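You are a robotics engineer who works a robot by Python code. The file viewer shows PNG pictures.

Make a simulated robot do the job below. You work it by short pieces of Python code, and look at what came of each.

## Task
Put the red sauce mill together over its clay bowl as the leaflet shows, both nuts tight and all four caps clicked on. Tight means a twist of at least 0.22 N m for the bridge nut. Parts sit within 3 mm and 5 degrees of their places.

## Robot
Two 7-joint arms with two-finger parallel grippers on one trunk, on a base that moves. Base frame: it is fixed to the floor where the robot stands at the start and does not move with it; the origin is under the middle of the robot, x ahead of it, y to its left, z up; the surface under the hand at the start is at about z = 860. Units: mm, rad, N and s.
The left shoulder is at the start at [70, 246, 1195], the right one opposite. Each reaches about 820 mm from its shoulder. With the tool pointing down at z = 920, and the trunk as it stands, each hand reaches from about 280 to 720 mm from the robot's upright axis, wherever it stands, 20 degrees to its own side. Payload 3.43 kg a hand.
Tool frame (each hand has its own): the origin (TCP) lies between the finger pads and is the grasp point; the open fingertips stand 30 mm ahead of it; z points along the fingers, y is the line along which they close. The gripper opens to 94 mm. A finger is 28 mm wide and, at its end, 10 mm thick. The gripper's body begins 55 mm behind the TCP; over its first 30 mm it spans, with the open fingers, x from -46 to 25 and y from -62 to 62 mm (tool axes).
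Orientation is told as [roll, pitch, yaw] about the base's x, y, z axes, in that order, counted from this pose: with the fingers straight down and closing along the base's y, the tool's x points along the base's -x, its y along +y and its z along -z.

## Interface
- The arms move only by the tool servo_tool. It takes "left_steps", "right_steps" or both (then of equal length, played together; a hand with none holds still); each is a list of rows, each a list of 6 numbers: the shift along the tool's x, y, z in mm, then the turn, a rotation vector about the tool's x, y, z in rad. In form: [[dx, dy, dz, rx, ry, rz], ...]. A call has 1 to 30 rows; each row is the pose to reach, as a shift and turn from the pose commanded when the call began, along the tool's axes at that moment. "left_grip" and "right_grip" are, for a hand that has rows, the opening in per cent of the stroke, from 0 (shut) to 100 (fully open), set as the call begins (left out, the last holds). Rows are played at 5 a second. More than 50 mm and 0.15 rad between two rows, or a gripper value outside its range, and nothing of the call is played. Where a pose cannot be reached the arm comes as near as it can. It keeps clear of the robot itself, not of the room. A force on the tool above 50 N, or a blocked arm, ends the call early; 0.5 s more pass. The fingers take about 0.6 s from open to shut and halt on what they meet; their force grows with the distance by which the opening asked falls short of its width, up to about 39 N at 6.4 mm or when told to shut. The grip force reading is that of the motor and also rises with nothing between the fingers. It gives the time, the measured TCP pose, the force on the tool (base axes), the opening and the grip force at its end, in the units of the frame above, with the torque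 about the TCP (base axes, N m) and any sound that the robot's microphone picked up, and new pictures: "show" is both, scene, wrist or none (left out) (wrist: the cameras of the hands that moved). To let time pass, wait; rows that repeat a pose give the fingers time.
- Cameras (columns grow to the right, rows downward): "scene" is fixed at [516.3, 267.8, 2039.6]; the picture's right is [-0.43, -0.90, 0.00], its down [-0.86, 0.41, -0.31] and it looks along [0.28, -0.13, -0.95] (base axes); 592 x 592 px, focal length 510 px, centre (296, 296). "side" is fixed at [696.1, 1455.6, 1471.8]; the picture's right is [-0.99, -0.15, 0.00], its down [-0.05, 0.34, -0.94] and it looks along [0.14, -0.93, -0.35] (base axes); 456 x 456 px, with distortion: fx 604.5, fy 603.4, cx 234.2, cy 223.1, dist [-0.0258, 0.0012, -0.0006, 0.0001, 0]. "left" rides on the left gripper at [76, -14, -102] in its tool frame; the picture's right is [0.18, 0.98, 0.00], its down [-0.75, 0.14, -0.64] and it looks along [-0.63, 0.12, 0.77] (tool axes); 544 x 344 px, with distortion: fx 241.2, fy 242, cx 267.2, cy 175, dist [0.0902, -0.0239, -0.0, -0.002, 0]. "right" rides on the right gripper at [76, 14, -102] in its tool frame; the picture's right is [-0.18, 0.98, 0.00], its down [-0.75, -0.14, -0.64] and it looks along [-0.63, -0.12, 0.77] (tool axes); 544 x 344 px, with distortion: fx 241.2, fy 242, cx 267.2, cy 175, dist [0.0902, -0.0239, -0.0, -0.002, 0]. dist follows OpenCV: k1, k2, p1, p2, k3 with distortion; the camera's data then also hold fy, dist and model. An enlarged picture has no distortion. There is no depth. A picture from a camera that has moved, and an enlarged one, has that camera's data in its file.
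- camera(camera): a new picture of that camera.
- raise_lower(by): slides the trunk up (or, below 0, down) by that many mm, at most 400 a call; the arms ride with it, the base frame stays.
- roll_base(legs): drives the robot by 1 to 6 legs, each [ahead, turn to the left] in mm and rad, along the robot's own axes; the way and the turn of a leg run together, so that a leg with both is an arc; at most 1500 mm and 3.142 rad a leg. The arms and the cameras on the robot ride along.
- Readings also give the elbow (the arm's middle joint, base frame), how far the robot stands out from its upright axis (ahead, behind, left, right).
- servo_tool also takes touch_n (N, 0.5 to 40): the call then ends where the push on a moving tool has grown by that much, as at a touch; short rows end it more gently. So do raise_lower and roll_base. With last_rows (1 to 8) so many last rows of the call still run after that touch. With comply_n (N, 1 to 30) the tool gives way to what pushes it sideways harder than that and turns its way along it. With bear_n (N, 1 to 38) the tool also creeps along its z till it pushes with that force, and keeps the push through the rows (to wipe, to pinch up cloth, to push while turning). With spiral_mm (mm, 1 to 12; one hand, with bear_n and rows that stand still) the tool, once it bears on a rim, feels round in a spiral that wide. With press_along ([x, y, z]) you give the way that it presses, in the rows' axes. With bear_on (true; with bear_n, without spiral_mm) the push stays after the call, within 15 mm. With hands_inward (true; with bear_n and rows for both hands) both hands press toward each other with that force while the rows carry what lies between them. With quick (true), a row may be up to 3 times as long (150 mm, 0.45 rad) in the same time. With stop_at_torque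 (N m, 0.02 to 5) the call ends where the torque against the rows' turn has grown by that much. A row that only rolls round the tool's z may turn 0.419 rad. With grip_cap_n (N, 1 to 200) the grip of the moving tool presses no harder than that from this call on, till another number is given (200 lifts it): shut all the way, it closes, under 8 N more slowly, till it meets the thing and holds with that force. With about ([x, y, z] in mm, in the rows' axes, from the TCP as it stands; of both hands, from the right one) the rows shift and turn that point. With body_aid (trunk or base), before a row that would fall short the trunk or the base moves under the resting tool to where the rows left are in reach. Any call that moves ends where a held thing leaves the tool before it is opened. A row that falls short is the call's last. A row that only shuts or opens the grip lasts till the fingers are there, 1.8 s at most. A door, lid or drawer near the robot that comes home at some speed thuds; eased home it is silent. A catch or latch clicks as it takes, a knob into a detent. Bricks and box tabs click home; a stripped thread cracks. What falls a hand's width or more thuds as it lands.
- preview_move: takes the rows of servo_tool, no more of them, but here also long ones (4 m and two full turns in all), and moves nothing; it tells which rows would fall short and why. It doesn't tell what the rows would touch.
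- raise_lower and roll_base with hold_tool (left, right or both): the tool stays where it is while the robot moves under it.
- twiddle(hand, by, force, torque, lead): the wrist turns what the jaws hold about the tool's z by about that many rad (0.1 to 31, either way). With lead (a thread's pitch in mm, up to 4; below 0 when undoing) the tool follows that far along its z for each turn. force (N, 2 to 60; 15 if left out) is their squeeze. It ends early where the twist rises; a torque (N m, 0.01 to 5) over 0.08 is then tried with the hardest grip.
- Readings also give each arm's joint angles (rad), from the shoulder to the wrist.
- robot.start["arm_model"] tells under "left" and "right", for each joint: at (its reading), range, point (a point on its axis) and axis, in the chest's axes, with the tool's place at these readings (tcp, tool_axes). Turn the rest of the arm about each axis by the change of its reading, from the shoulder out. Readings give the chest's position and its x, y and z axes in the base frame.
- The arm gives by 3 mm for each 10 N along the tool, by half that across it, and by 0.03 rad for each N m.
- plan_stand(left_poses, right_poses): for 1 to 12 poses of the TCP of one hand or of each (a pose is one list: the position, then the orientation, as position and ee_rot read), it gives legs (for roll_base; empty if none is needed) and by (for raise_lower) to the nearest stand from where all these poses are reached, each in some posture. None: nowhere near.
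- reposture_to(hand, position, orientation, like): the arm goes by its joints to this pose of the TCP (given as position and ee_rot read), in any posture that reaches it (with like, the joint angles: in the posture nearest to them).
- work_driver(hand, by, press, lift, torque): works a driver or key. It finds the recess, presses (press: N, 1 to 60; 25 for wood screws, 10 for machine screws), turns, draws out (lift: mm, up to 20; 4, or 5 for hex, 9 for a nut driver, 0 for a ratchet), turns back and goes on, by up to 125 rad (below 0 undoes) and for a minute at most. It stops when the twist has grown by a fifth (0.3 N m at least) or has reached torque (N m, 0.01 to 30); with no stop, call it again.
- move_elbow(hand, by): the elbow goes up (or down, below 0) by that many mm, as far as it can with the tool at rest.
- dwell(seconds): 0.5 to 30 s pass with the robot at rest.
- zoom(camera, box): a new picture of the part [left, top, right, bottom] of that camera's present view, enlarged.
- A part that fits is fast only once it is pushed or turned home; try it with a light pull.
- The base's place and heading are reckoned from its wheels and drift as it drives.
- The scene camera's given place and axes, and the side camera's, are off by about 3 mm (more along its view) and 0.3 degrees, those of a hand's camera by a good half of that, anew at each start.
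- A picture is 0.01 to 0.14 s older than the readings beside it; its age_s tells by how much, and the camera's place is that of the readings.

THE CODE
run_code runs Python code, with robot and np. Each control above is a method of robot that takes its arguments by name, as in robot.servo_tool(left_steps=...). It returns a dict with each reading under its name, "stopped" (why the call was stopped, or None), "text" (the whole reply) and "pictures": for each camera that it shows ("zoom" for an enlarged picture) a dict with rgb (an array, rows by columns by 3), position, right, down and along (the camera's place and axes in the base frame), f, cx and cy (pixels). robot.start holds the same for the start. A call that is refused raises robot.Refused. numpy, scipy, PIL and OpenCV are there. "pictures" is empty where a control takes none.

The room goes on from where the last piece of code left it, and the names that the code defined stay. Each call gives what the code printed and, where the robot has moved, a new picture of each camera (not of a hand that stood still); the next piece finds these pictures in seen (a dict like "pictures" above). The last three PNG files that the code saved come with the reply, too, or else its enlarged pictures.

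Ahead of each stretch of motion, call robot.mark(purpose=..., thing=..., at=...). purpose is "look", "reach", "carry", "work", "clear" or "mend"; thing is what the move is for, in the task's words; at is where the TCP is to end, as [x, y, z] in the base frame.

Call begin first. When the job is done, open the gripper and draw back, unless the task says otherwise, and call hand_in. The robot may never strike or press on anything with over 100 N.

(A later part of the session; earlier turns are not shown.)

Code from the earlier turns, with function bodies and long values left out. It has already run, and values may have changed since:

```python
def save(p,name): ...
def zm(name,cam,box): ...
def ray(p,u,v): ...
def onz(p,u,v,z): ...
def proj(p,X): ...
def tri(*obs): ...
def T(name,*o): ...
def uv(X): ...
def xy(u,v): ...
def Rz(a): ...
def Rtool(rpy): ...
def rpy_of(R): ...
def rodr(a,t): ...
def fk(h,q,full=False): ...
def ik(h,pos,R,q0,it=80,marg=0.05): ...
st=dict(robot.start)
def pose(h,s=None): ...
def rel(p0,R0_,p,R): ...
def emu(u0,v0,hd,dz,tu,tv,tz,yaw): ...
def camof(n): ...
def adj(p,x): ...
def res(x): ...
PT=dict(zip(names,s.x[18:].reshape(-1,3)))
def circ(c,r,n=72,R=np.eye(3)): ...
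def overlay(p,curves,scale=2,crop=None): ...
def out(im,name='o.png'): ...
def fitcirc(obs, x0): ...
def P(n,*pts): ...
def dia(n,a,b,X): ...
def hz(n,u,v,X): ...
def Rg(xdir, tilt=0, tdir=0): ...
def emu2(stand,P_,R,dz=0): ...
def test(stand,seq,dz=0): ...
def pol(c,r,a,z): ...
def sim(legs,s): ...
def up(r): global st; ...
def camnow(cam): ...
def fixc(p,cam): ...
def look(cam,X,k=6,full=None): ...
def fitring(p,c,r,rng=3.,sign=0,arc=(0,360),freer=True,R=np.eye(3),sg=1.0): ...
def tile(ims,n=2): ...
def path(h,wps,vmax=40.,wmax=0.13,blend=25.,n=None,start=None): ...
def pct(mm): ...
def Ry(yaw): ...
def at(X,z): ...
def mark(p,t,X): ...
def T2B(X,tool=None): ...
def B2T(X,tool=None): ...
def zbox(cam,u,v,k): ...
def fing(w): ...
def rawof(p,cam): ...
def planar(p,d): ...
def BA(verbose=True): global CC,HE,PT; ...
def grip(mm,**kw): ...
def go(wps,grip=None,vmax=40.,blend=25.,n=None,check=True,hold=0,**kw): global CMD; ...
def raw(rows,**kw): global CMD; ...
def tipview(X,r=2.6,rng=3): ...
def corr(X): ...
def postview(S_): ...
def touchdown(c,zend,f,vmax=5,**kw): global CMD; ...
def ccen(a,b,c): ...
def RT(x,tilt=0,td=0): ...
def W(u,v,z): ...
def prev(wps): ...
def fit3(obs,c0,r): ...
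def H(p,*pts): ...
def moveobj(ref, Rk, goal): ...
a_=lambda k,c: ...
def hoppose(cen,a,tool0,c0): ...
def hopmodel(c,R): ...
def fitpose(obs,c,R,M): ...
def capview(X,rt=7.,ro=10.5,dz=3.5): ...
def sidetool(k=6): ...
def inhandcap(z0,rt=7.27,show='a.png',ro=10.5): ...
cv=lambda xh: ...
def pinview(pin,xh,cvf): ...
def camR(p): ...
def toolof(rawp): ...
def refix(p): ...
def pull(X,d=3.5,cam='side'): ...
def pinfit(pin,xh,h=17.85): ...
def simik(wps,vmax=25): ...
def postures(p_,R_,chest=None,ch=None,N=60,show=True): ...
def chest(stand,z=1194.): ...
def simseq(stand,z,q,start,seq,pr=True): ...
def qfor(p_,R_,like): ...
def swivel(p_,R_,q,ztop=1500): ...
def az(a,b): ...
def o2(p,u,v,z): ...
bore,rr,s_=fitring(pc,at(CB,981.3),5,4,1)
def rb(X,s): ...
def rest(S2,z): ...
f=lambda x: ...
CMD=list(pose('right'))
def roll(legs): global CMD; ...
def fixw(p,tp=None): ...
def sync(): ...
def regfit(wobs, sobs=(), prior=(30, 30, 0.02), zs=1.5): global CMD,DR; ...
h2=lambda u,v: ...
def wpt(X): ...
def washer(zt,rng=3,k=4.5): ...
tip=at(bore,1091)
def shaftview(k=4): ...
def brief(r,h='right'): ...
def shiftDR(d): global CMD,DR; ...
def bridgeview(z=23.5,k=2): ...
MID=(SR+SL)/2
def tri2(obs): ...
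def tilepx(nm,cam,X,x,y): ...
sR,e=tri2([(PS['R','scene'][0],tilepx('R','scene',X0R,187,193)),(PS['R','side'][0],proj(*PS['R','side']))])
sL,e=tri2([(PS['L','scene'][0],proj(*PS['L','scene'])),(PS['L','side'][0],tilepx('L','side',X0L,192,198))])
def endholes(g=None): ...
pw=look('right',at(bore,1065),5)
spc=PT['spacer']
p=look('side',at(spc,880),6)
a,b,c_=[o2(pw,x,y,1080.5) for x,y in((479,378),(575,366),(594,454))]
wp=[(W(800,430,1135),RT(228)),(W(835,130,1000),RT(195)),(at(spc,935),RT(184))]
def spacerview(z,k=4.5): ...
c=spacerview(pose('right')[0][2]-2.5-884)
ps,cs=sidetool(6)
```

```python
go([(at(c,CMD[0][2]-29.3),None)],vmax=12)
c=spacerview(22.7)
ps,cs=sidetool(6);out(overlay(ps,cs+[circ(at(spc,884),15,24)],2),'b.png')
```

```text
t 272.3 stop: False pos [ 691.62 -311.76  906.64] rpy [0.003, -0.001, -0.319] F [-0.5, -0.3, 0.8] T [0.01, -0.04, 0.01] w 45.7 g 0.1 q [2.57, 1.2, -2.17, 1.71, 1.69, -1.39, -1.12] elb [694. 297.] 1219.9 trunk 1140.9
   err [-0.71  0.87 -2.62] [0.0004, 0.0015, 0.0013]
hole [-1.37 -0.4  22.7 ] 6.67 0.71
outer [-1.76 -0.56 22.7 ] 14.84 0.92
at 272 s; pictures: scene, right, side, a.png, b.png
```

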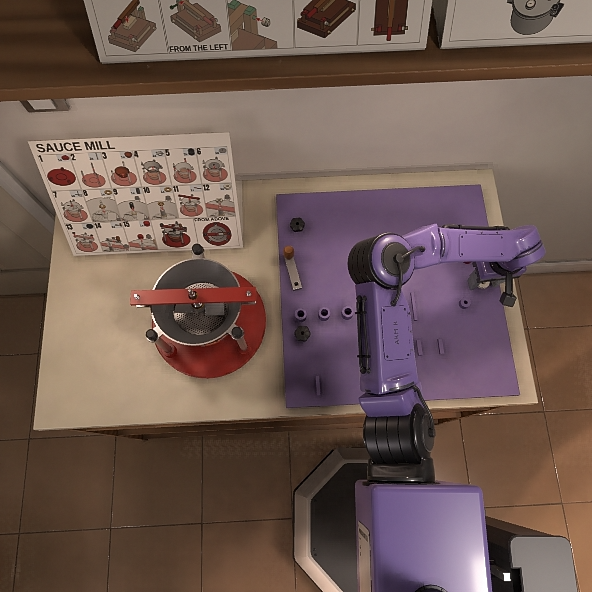

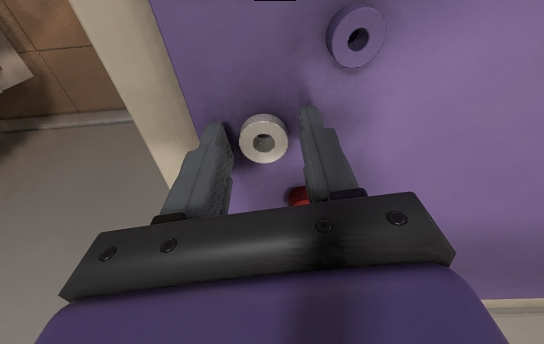

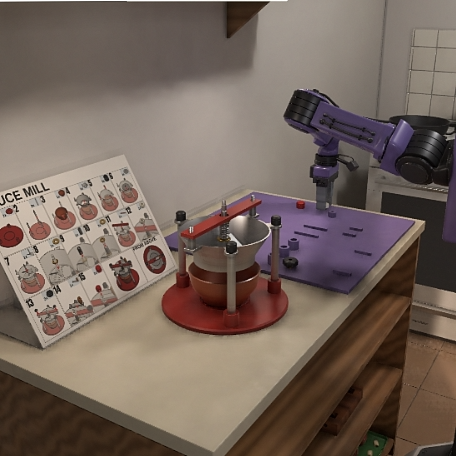

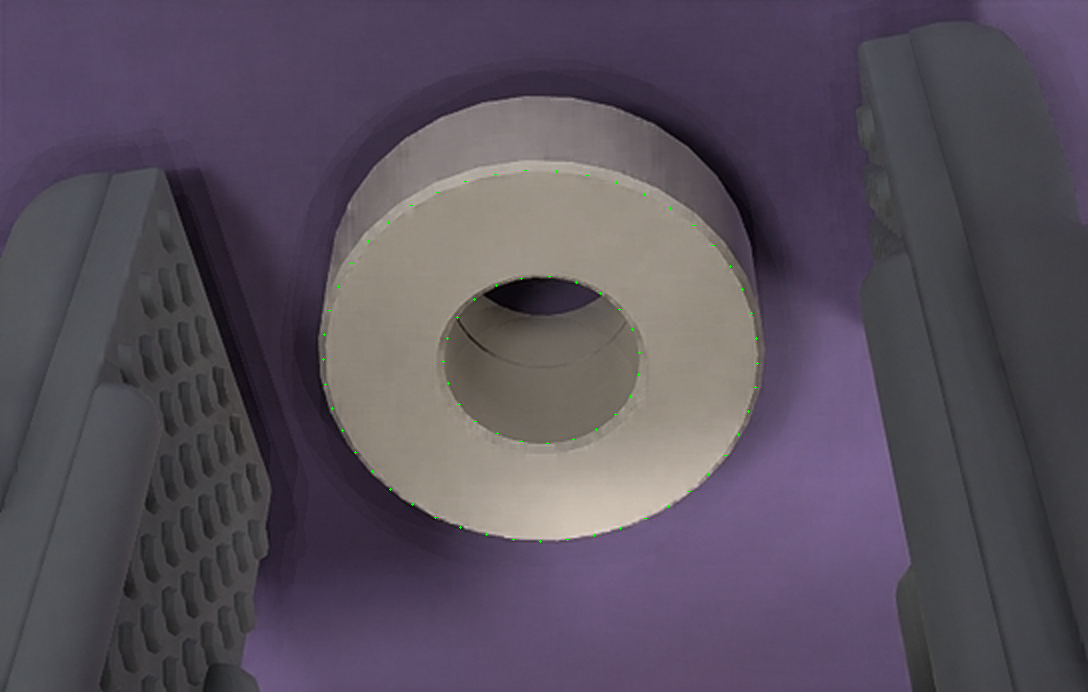

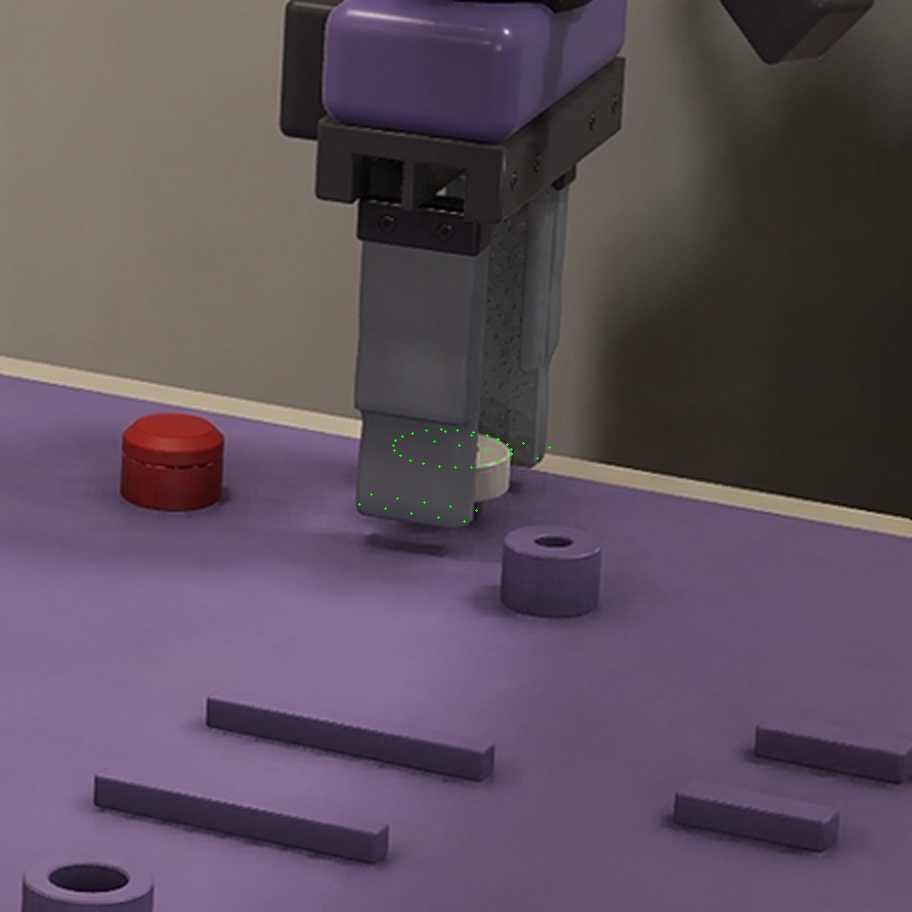

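```python
raw([[-0.3,-0.4,-2.0,0,0,0]])
grip(0,grip_cap_n=25)
c=spacerview(22.7)
ps,cs=sidetool(6);out(overlay(ps,cs+[circ(at(spc,884),15,24)],2),'b.png')
```

```text
t 272.9 stop: False pos [ 691.42 -312.62  908.45] rpy [0.003, -0.001, -0.321] F [0.8, -0.7, 0.4] T [0.01, 0.0, 0.02] w 45.7 g 0.1 q [2.57, 1.2, -2.17, 1.71, 1.69, -1.4, -1.12] elb [692. 294.] 1219.5 trunk 1140.9
t 274.3 stop: False pos [ 692.18 -312.09  908.23] rpy [0.004, -0.001, -0.32] F [0.0, -0.1, 0.2] T [0.0, 0.0, 0.01] w 28.9 g 22.3 q [2.58, 1.2, -2.17, 1.7, 1.69, -1.4, -1.12] elb [693. 295.] 1221.6 trunk 1140.9
hole [-0.22  0.09 22.7 ] 6.66 0.52
outer [-0.58 -0.25 22.7 ] 14.73 0.71
at 274 s; pictures: scene, right, side, a.png, b.png
```

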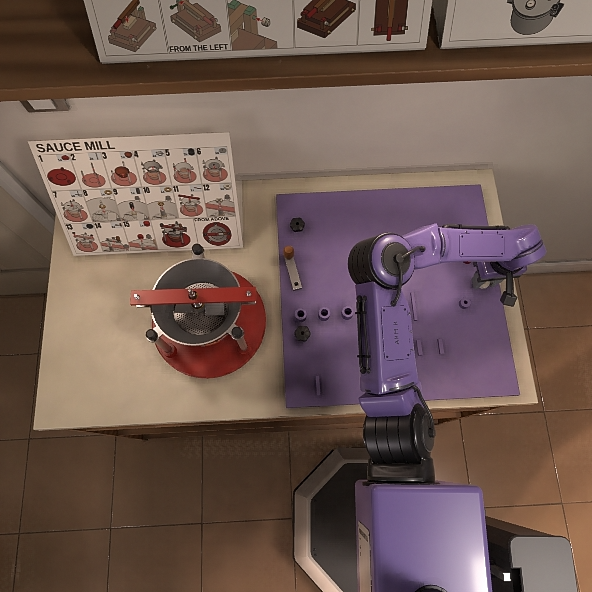

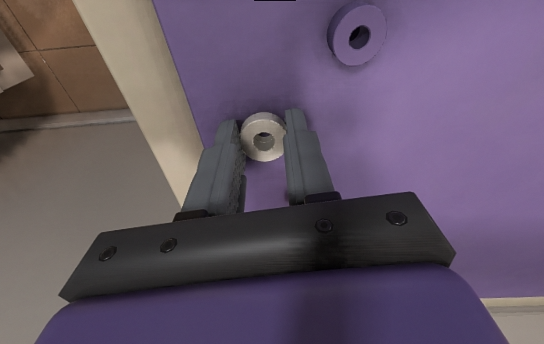

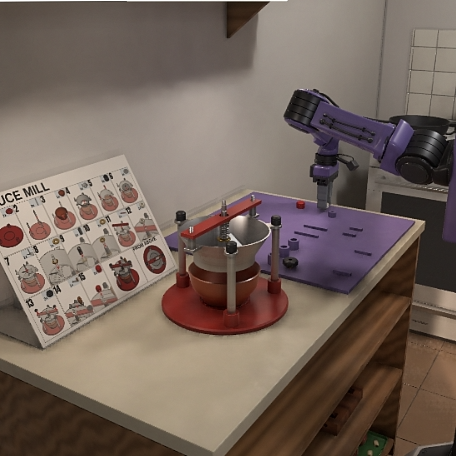

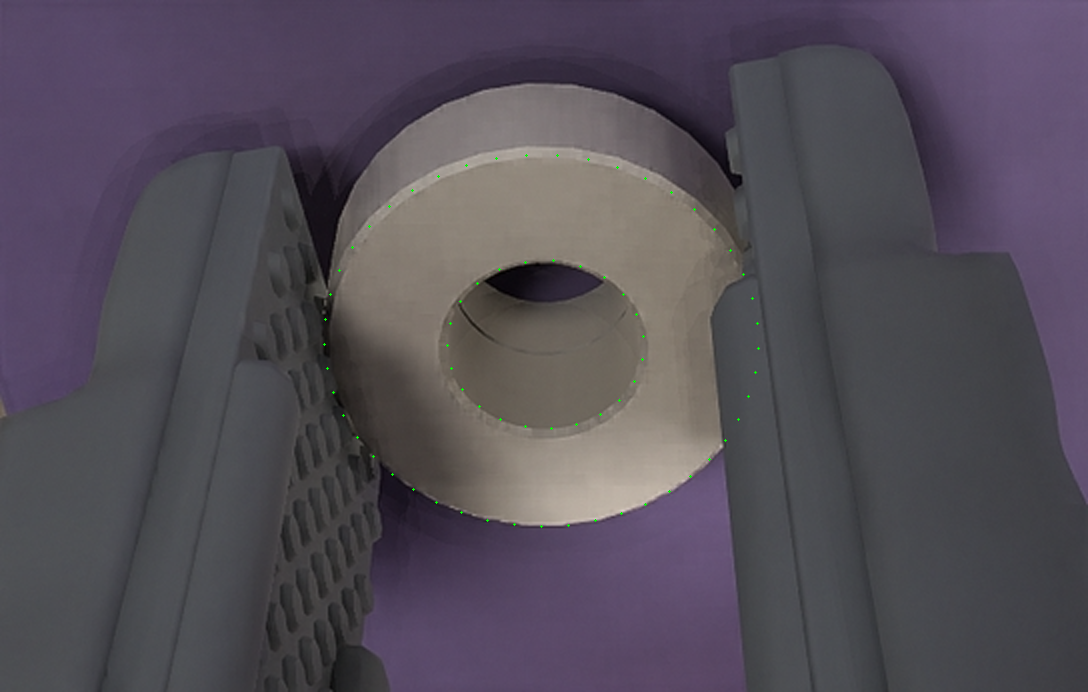

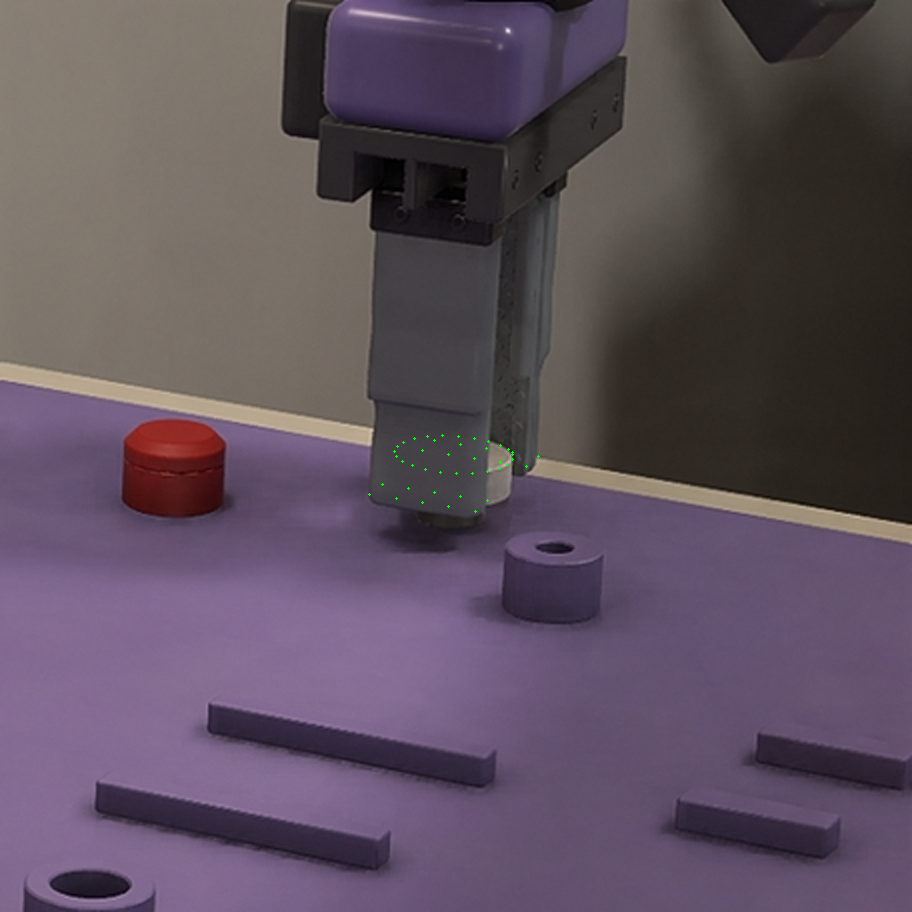

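```python
mark('carry','spacer',at(tip,1091))
go([(at(CMD[0],950),None),(W(830,140,1040),RT(195)),(W(800,430,1155),RT(208)),(at(tip,1142),RT(214))],vmax=42)
pw,ps=shaftview()
```

```text
t 279.0 stop: False pos [ 893.4   320.06 1136.28] rpy [-0.001, 0.002, 0.2] F [-0.9, 0.3, -0.2] T [0.01, 0.02, -0.03] w 28.9 g 23.3 q [2.22, -0.21, -1.33, 1.46, 1.55, -1.91, 0.36] elb [391. 511.] 1308.6 trunk 1139.8
   (cmd rebased)
at 279 s; pictures: scene, right, side, a.png, c.png
```

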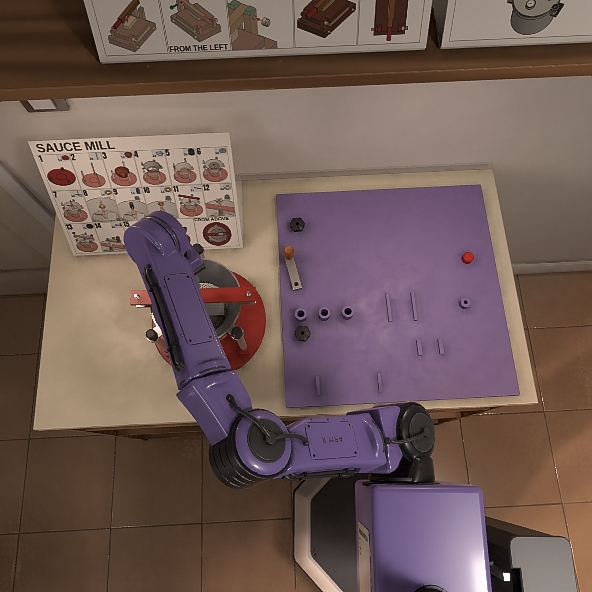

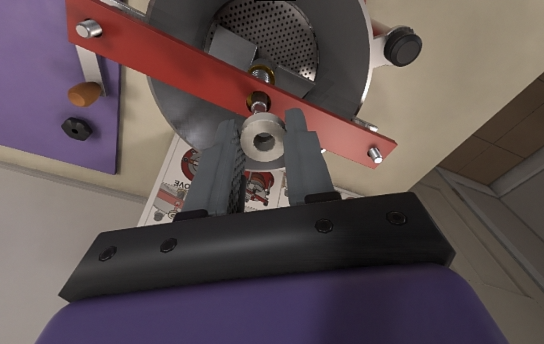

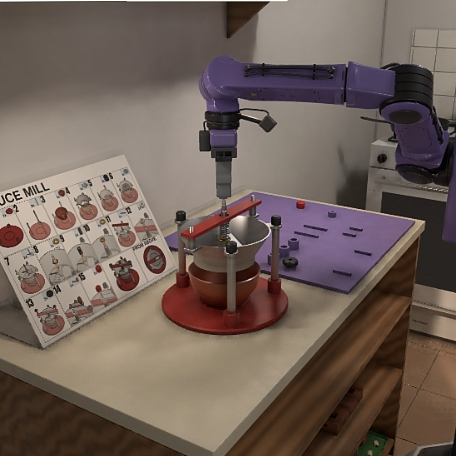

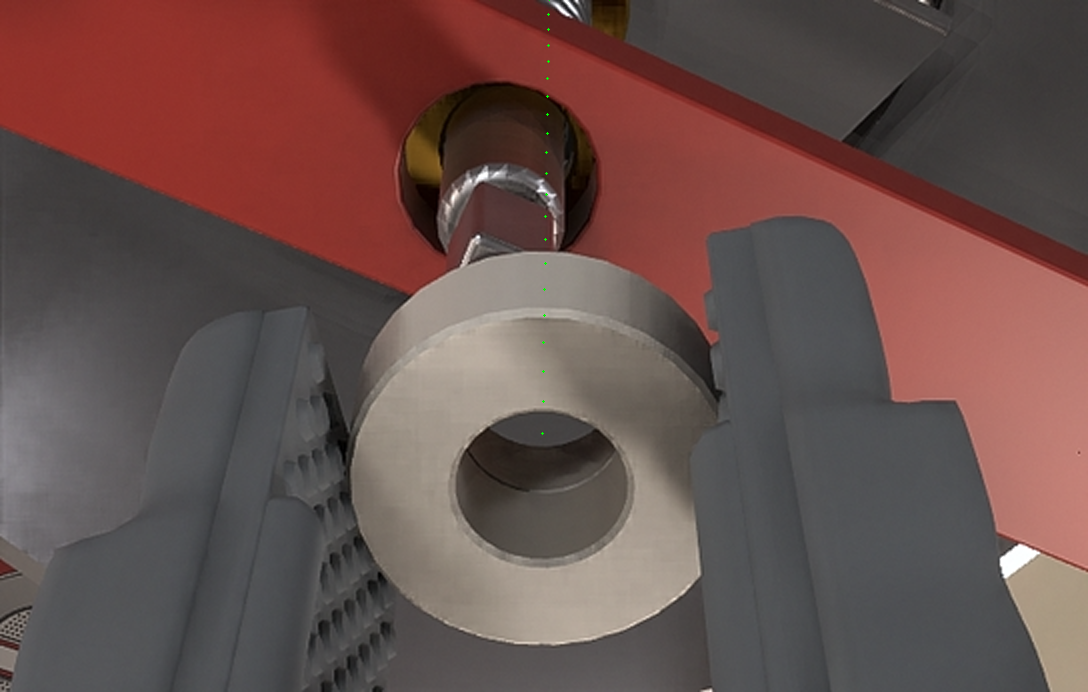

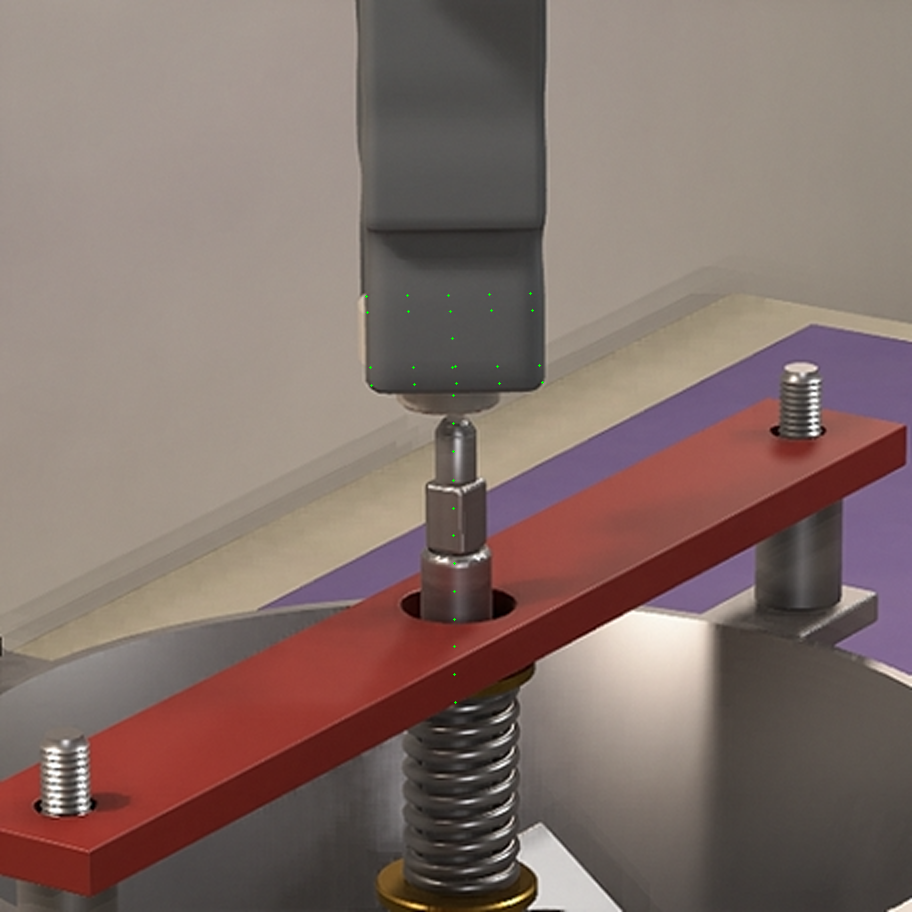

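```python
d=CMD[1]@np.array([1.0,-4.3,0])
go([(CMD[0]+d+[0,0,-0.5],None),(CMD[0]+d+[0,0,-13],None)],vmax=5,blend=2,touch_n=3)
pw,ps=shaftview()
```

```text
t 280.6 stop: False pos [ 893.86  316.44 1124.66] rpy [0.001, 0.004, 0.201] F [-0.5, 0.7, -0.7] T [-0.05, -0.01, 0.02] w 28.9 g 22.6 q [2.19, -0.21, -1.35, 1.49, 1.57, -1.89, 0.32] elb [391. 512.] 1301.1 trunk 1141.1
   err [0.58 0.8  1.38] [0.0015, 0.0015, 0.0006]
at 281 s; pictures: scene, right, side, a.png, c.png
```

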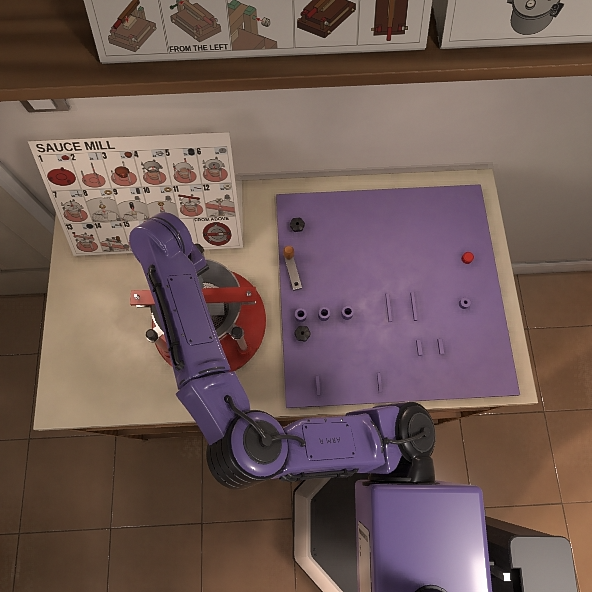

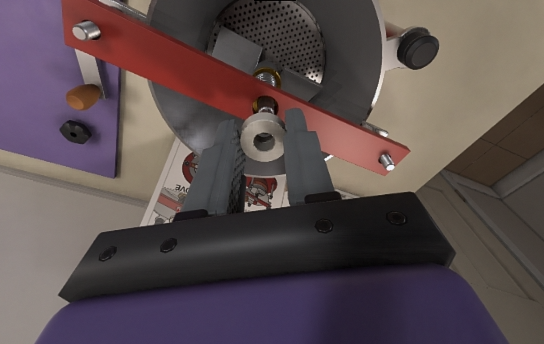

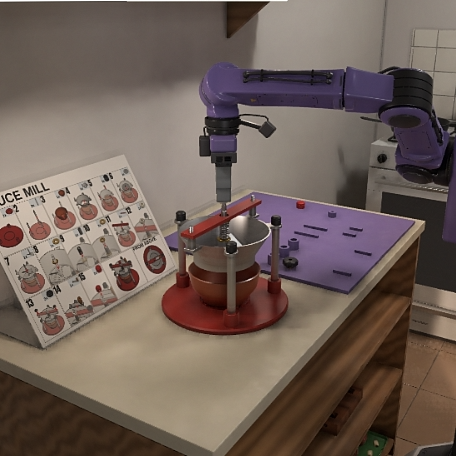

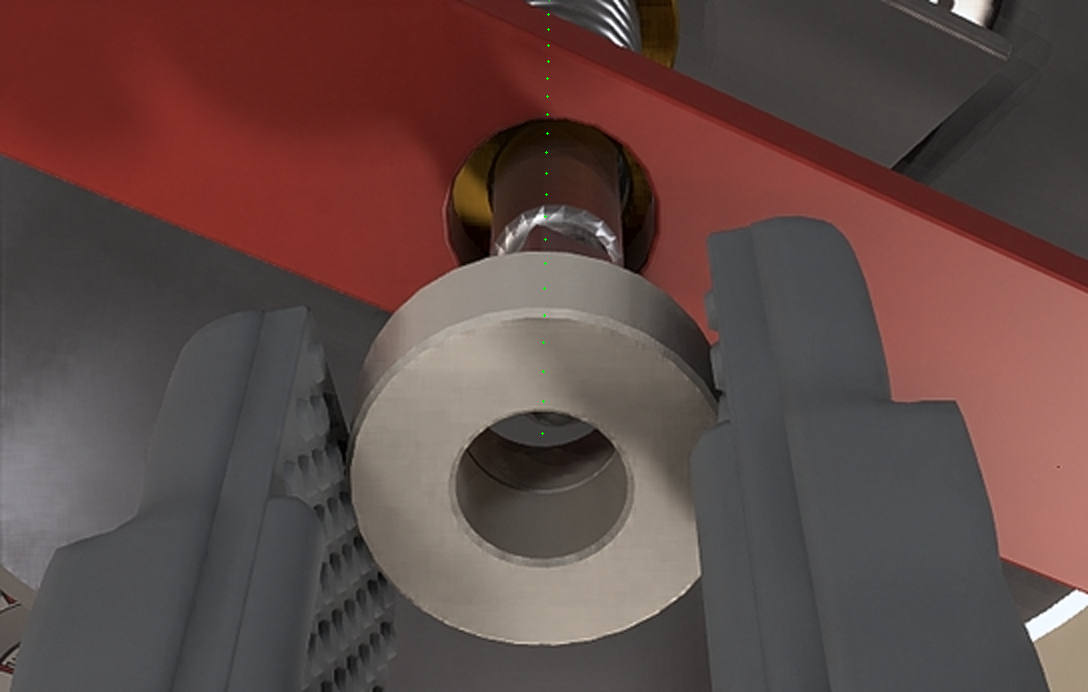

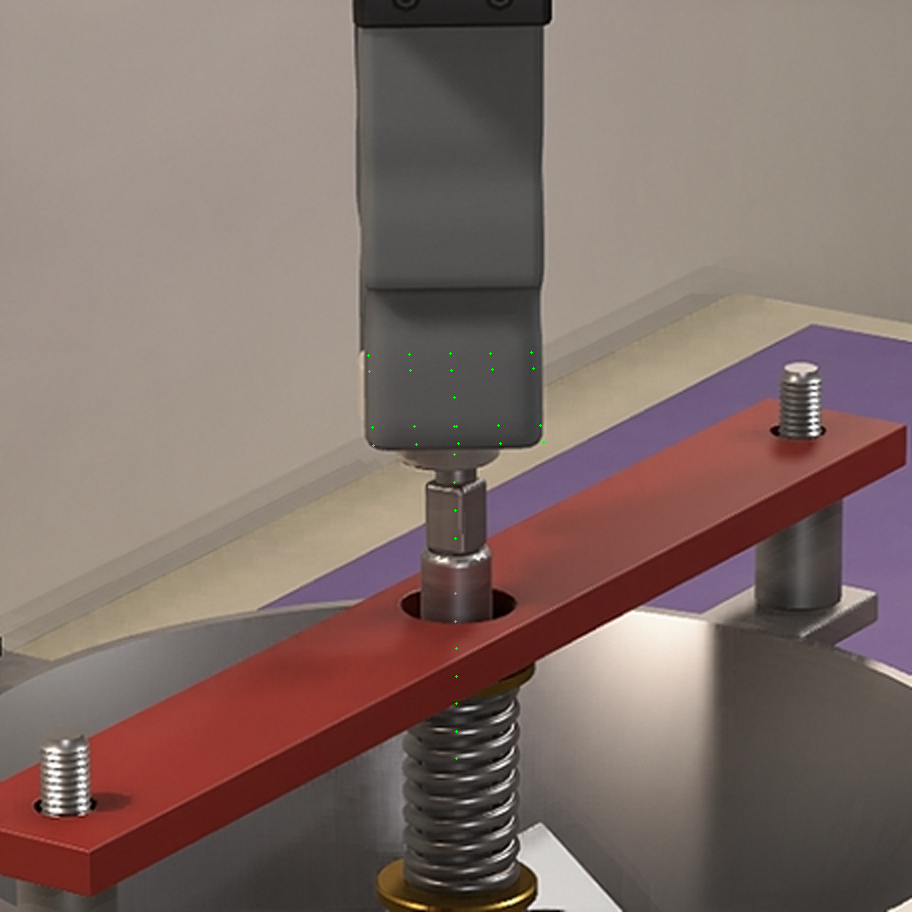

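```python
d=CMD[1]@np.array([1.2,0.8,0])
touchdown(CMD[0]+d,1085,4,vmax=5)
pw,ps=shaftview()
```

```text
t 283.1 stop: True pos [ 892.83  316.96 1090.74] rpy [0.0, -0.0, 0.202] F [0.1, 0.0, 0.3] T [0.03, -0.01, 0.05] w 28.7 g 22.3 q [2.15, -0.23, -1.32, 1.55, 1.57, -1.8, 0.25] elb [386. 525.] 1291.5 trunk 1141.0
   > stopped in row 10 (right hand): the force on the tool changed by as much as was asked; the commanded pose now lies on the row's line, as far along as the tool got
   (cmd rebased)
at 283 s; pictures: scene, right, side, a.png, c.png
```

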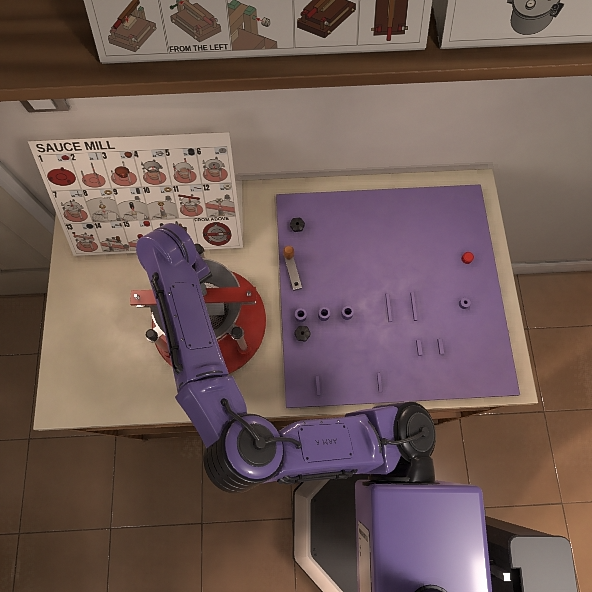

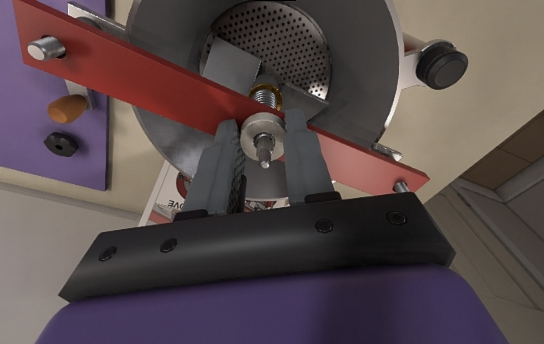

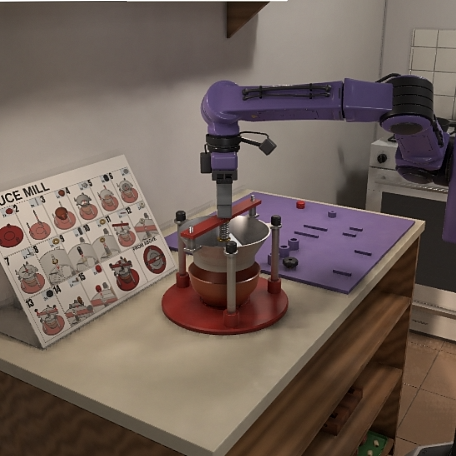

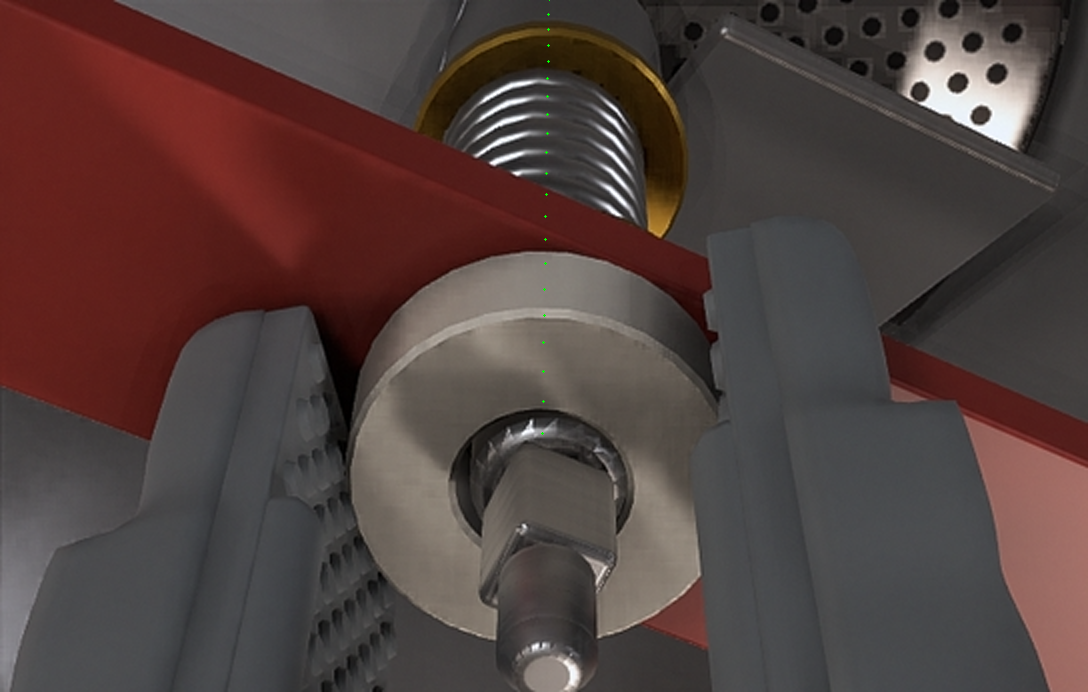

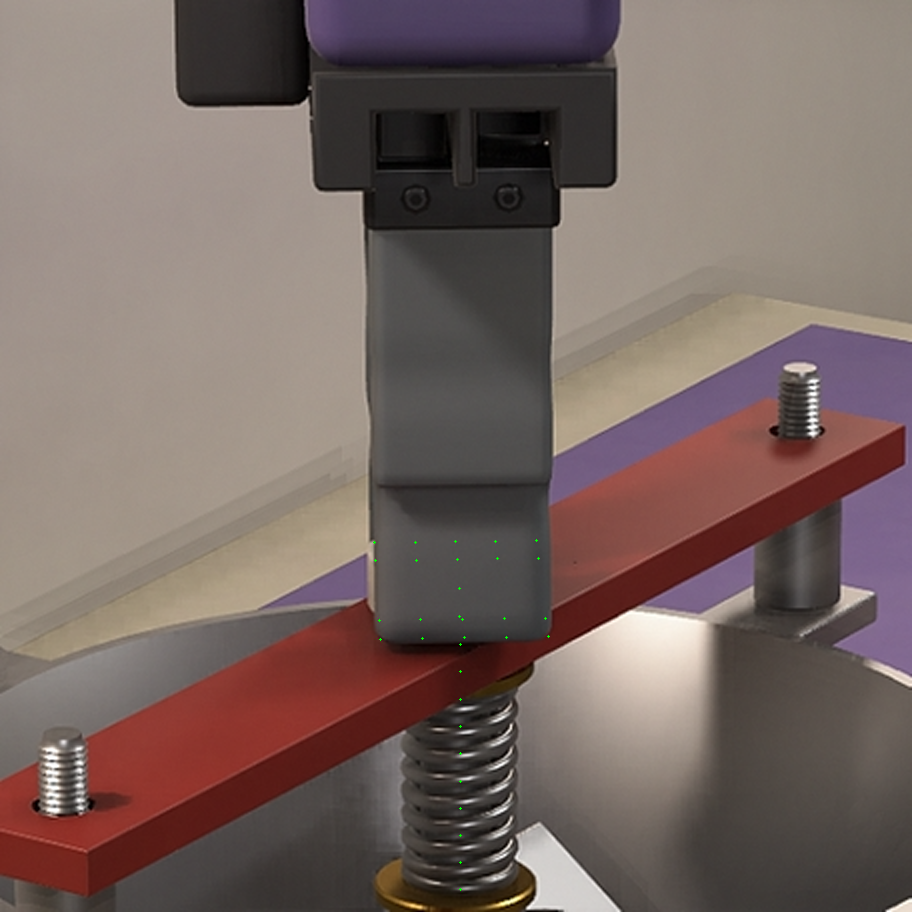

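```python
mark('clear','spacer',at(CMD[0],1137))
grip(54)
go([(at(CMD[0],1137),None)],vmax=30)
ims=[]
for k in('nutN','nutF'):
    p=look('scene',at(PT[k],887),6);w=proj(p,at(PT[k],887)).astype(int);im=overlay(p,[circ(at(PT[k],887),4,8),circ(at(PT[k],883),19,24)],3);ims.append(im[w[1]*3-240:w[1]*3+240,w[0]*3-240:w[0]*3+240])
p=look('side',at(PT['nutN'],880),6);w=proj(p,at(PT['nutN'],880)).astype(int);im=overlay(p,[at(PT['nutN'],z)+[0,0,0] for z in(866.8,872,877,882,887)]+[circ(at(PT['nutN'],876),19,24)],4);ims.append(im[w[1]*4-240:w[1]*4+240,w[0]*4-240:w[0]*4+240])
p=look('side',sL,6);w=proj(p,sL).astype(int);im=overlay(p,[sL-[0,0,z]+W(-4,-2,0)*1.3-W(0,0,0) for z in(0,5,10)],6);ims.append(im[w[1]*6-140:w[1]*6+340,w[0]*6-240:w[0]*6+240])
out(tile(ims,2),'a.png')
ps=look('side',at(tip,1065),5);out(overlay(ps,[],2),'b.png')
pw=look('right',at(PT['nutF'],887),6);out(overlay(pw,[circ(at(PT['nutF'],887),4,8)],2),'c.png')
```

```text
t 283.7 stop: False pos [ 893.51  316.58 1090.59] rpy [0.001, 0.002, 0.203] F [0.4, -0.3, 0.9] T [-0.05, -0.02, 0.0] w 53.6 g 0.0 q [2.15, -0.22, -1.32, 1.55, 1.57, -1.8, 0.25] elb [386. 525.] 1291.5 trunk 1141.1
t 285.1 stop: False pos [ 892.56  316.24 1138.62] rpy [0.002, 0.001, 0.201] F [0.1, 0.8, -1.6] T [0.02, 0.0, -0.02] w 53.6 g 0.0 q [2.23, -0.2, -1.33, 1.47, 1.54, -1.91, 0.35] elb [392. 508.] 1314.8 trunk 1140.7
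   err [0.62 0.05 1.62] [0.0031, -0.0005, 0.0006]
at 285 s; pictures: scene, right, side, a.png, b.png, c.png
```

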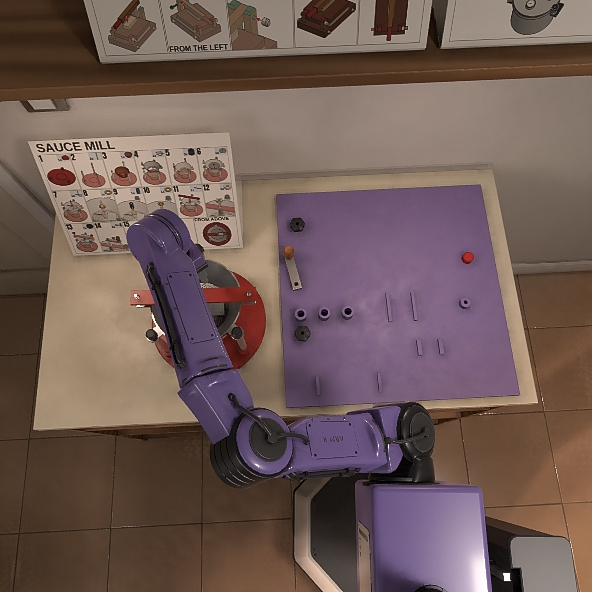

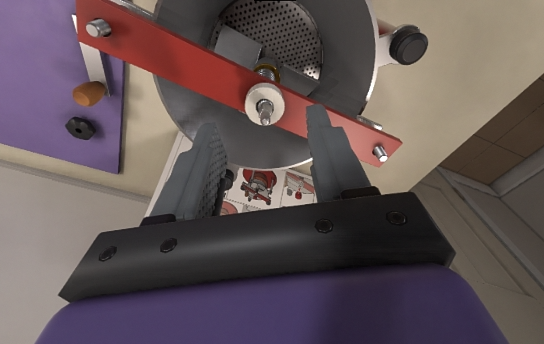

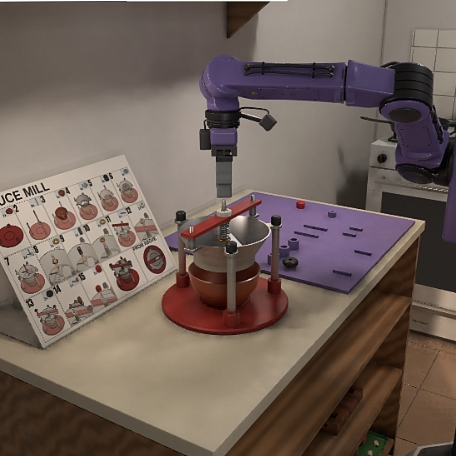

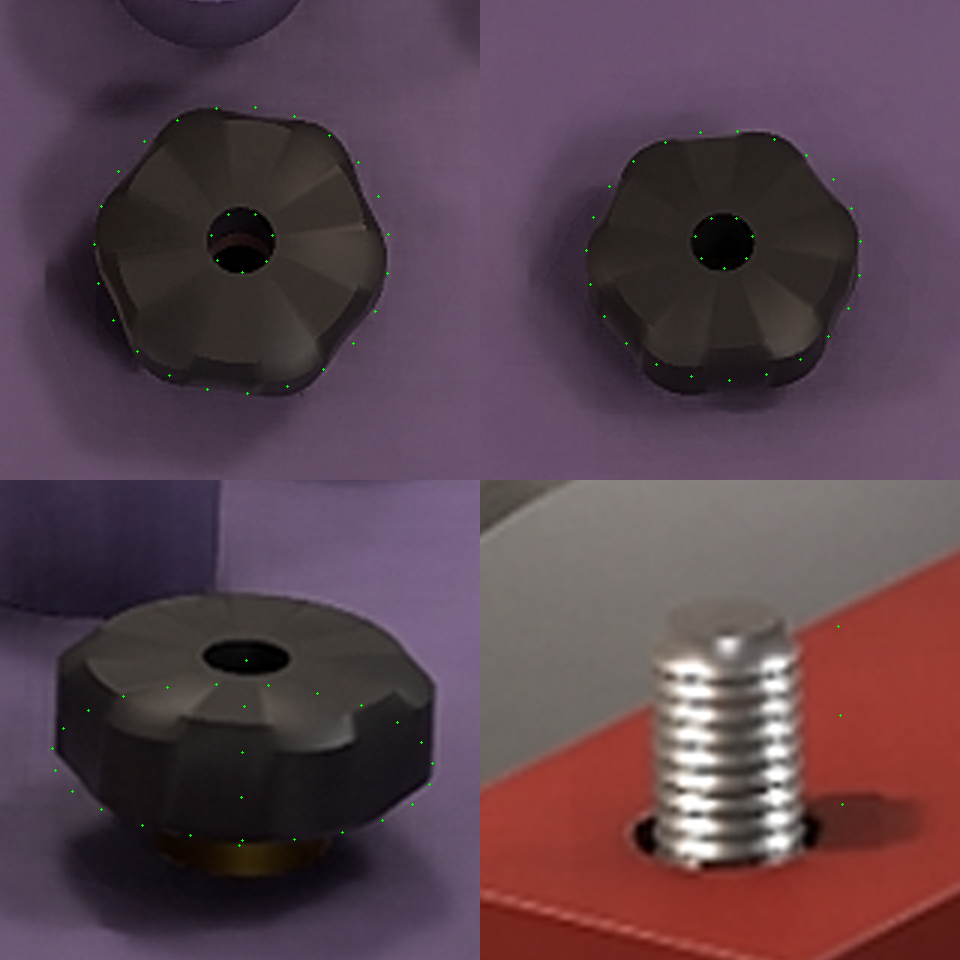

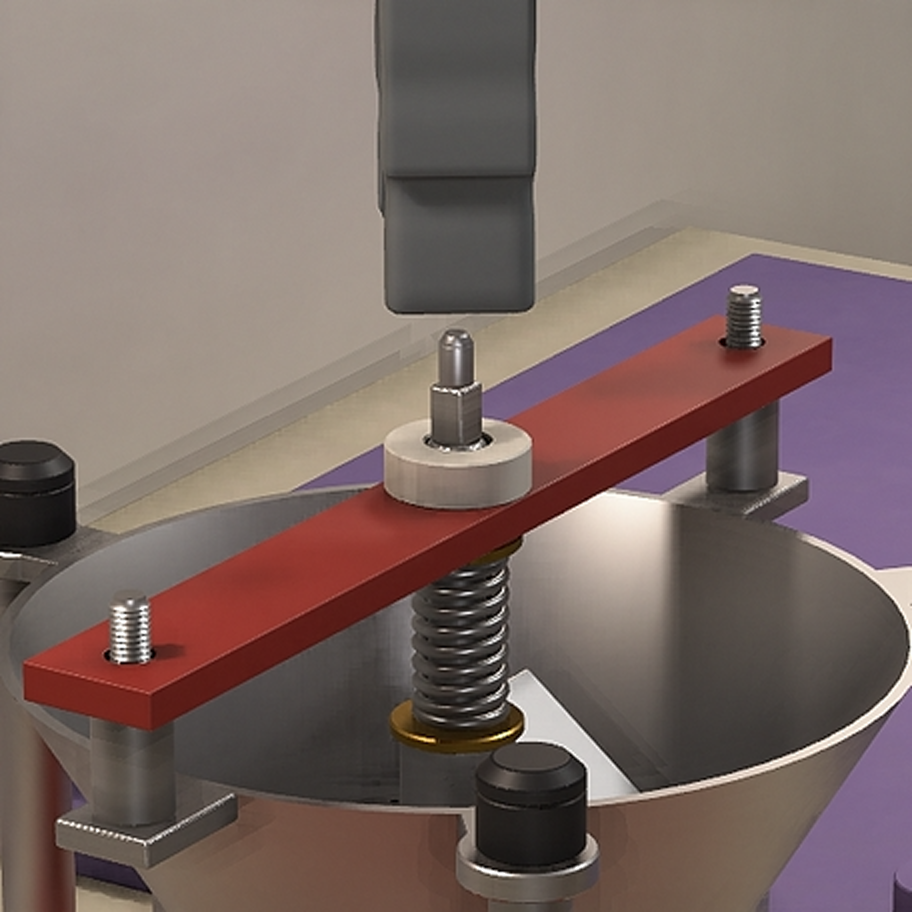

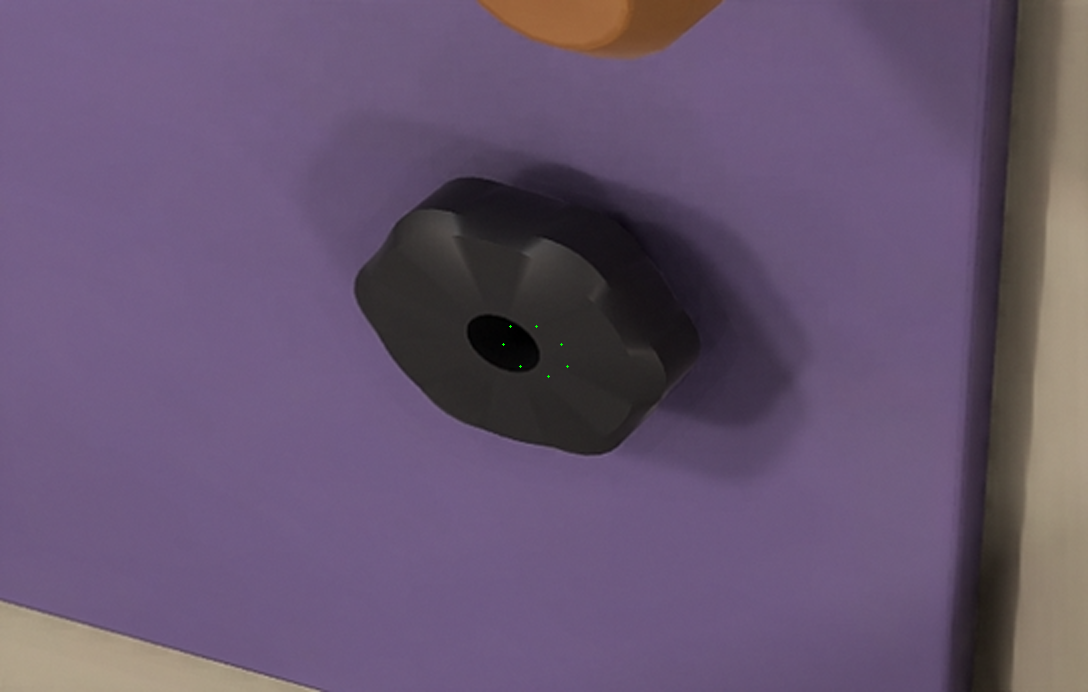

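```python
nN=PT['nutN'];nF=PT['nutF']
seq=[('a',W(700,470,1130),RT(207)),('b',W(665,418,1040),RT(200)),('hover',at(nN,935),RT(200)),('nut',at(nN,908),RT(200)),('up',at(nN,960),RT(200)),('c',W(675,425,1100),RT(260)),('d',W(690,480,1135),RT(320)),('stud',at(sR,1120),RT(380)),('stud',at(sR,1110),RT(380)),('t',at(sR,1110),RT(300)),('t',at(sR,1110),RT(214)),('t',at(sR,1100),RT(120))]
S=tuple(uv(wpt(st['chest position'])))+(86.5,)
cp2,ch2=chest(S,1141);q=np.array(st['right_joint angles']);p_,R_=fk('right',q)
_=simseq(S,1141,q,(ch2@p_+cp2,ch2@R_),seq)
prev([(s[1],s[2]) for s in seq[:4]])
```

```text
a        [ 2.28 -0.31 -1.55  1.97  1.44 -1.81 -0.02] err 0.1 elb [365. 487.] 1325
b        [ 2.16 -0.38 -1.51  2.32  1.52 -1.59 -0.23] err 0.1 elb [347. 506.] 1294
hover    [ 2.01 -0.3  -1.27  2.4   1.78 -1.37 -0.44] err 0.2 elb [370. 532.] 1255
nut      [ 1.97 -0.26 -1.2   2.39  1.85 -1.32 -0.5 ] err 0.2 elb [379. 538.] 1242
up       [ 2.05 -0.33 -1.33  2.4   1.71 -1.41 -0.39] err 0.1 elb [361. 525.] 1265
c        [ 2.25 -0.38 -1.6   2.19  1.43 -1.73 -1.13] err 0.1 elb [347. 490.] 1317
d        [ 2.33 -0.35 -1.5   1.97  1.4  -1.79 -1.94] err 0.1 elb [354. 478.] 1333
stud     [ 2.33 -0.3  -1.39  1.87  1.39 -1.74 -2.9 ] err 0.1 elb [369. 481.] 1333
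stud     [ 2.31 -0.3  -1.38  1.88  1.4  -1.71 -2.92] err 0.0 elb [369. 484.] 1330
t        [ 2.26 -0.3  -1.43  1.88  1.46 -1.75 -1.53] err 0.1 elb [367. 492.] 1320
t        [ 2.23 -0.31 -1.45  1.88  1.5  -1.78 -0.04] err 0.1 elb [366. 498.] 1313
t        [ 2.19 -0.31 -1.46  1.9   1.53 -1.78  1.58] err 0.1 elb [366. 504.] 1304
every row is in reach
at 285 s; pictures: scene, side
```

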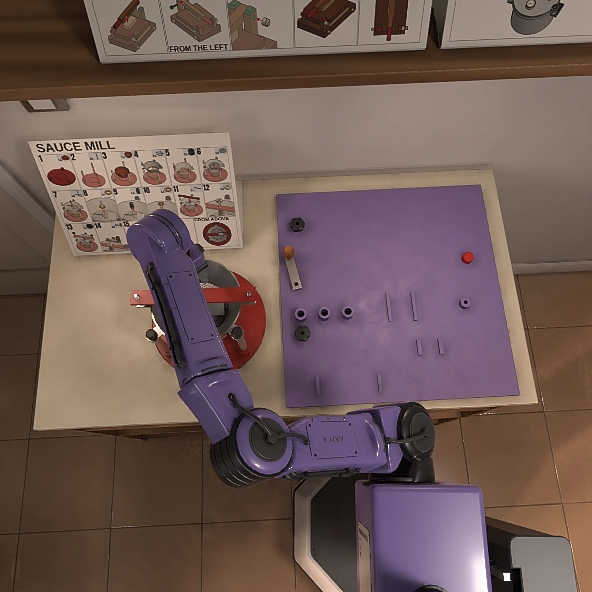

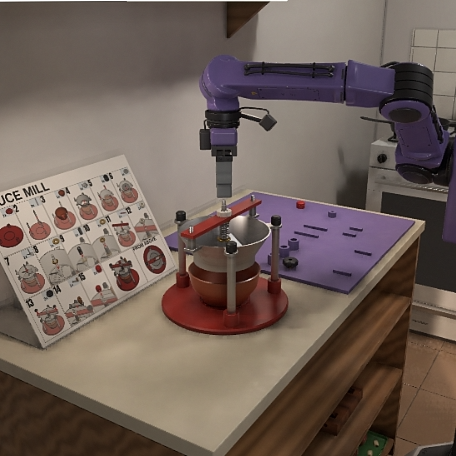

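```python
mark('reach','first bridge nut',at(nN,908))
go([(W(730,470,1134),RT(207)),(W(695,410,1035),RT(200)),(at(nN,938),RT(200))],vmax=40)
def nutview(z,k=4,rng=5):
    tR=pose('right')[1];p=look('right',T2B([0,0,z])[0],k);c,rr,s_=fitring(p,T2B([0,0,z])[0],4.4,rng,1,R=tR);print('hole',B2T(c),round(rr,2),round(s_,2))
    hx=[c+tR@np.array([x,y,3.5]) for x in(-12,-6,0,6,12) for y in(-17.3,17.3)]
    out(overlay(p,[circ(c,rr,16,tR),circ(c+tR@[0,0,3.5],19,36,tR),np.array(hx)],2),'a.png');return c
c=nutview(pose('right')[0][2]-2-887.3)
ps,cs=sidetool(6);out(overlay(ps,cs+[circ(at(nN,887.3),4.4,12)],2),'b.png')
```

```text
t 288.0 stop: False pos [766.42 134.31 938.05] rpy [0.001, 0.005, -0.04] F [0.0, -0.2, -1.1] T [0.03, -0.01, 0.0] w 53.6 g 0.1 q [2.03, -0.3, -1.27, 2.39, 1.75, -1.36, -0.44] elb [372. 538.] 1259.8 trunk 1140.9
   err [1.65 0.52 0.05] [0.0015, 0.0048, 0.0012]
hole [ 2.09 -3.01 48.75] 4.21 0.62
at 288 s; pictures: scene, right, side, a.png, b.png
```

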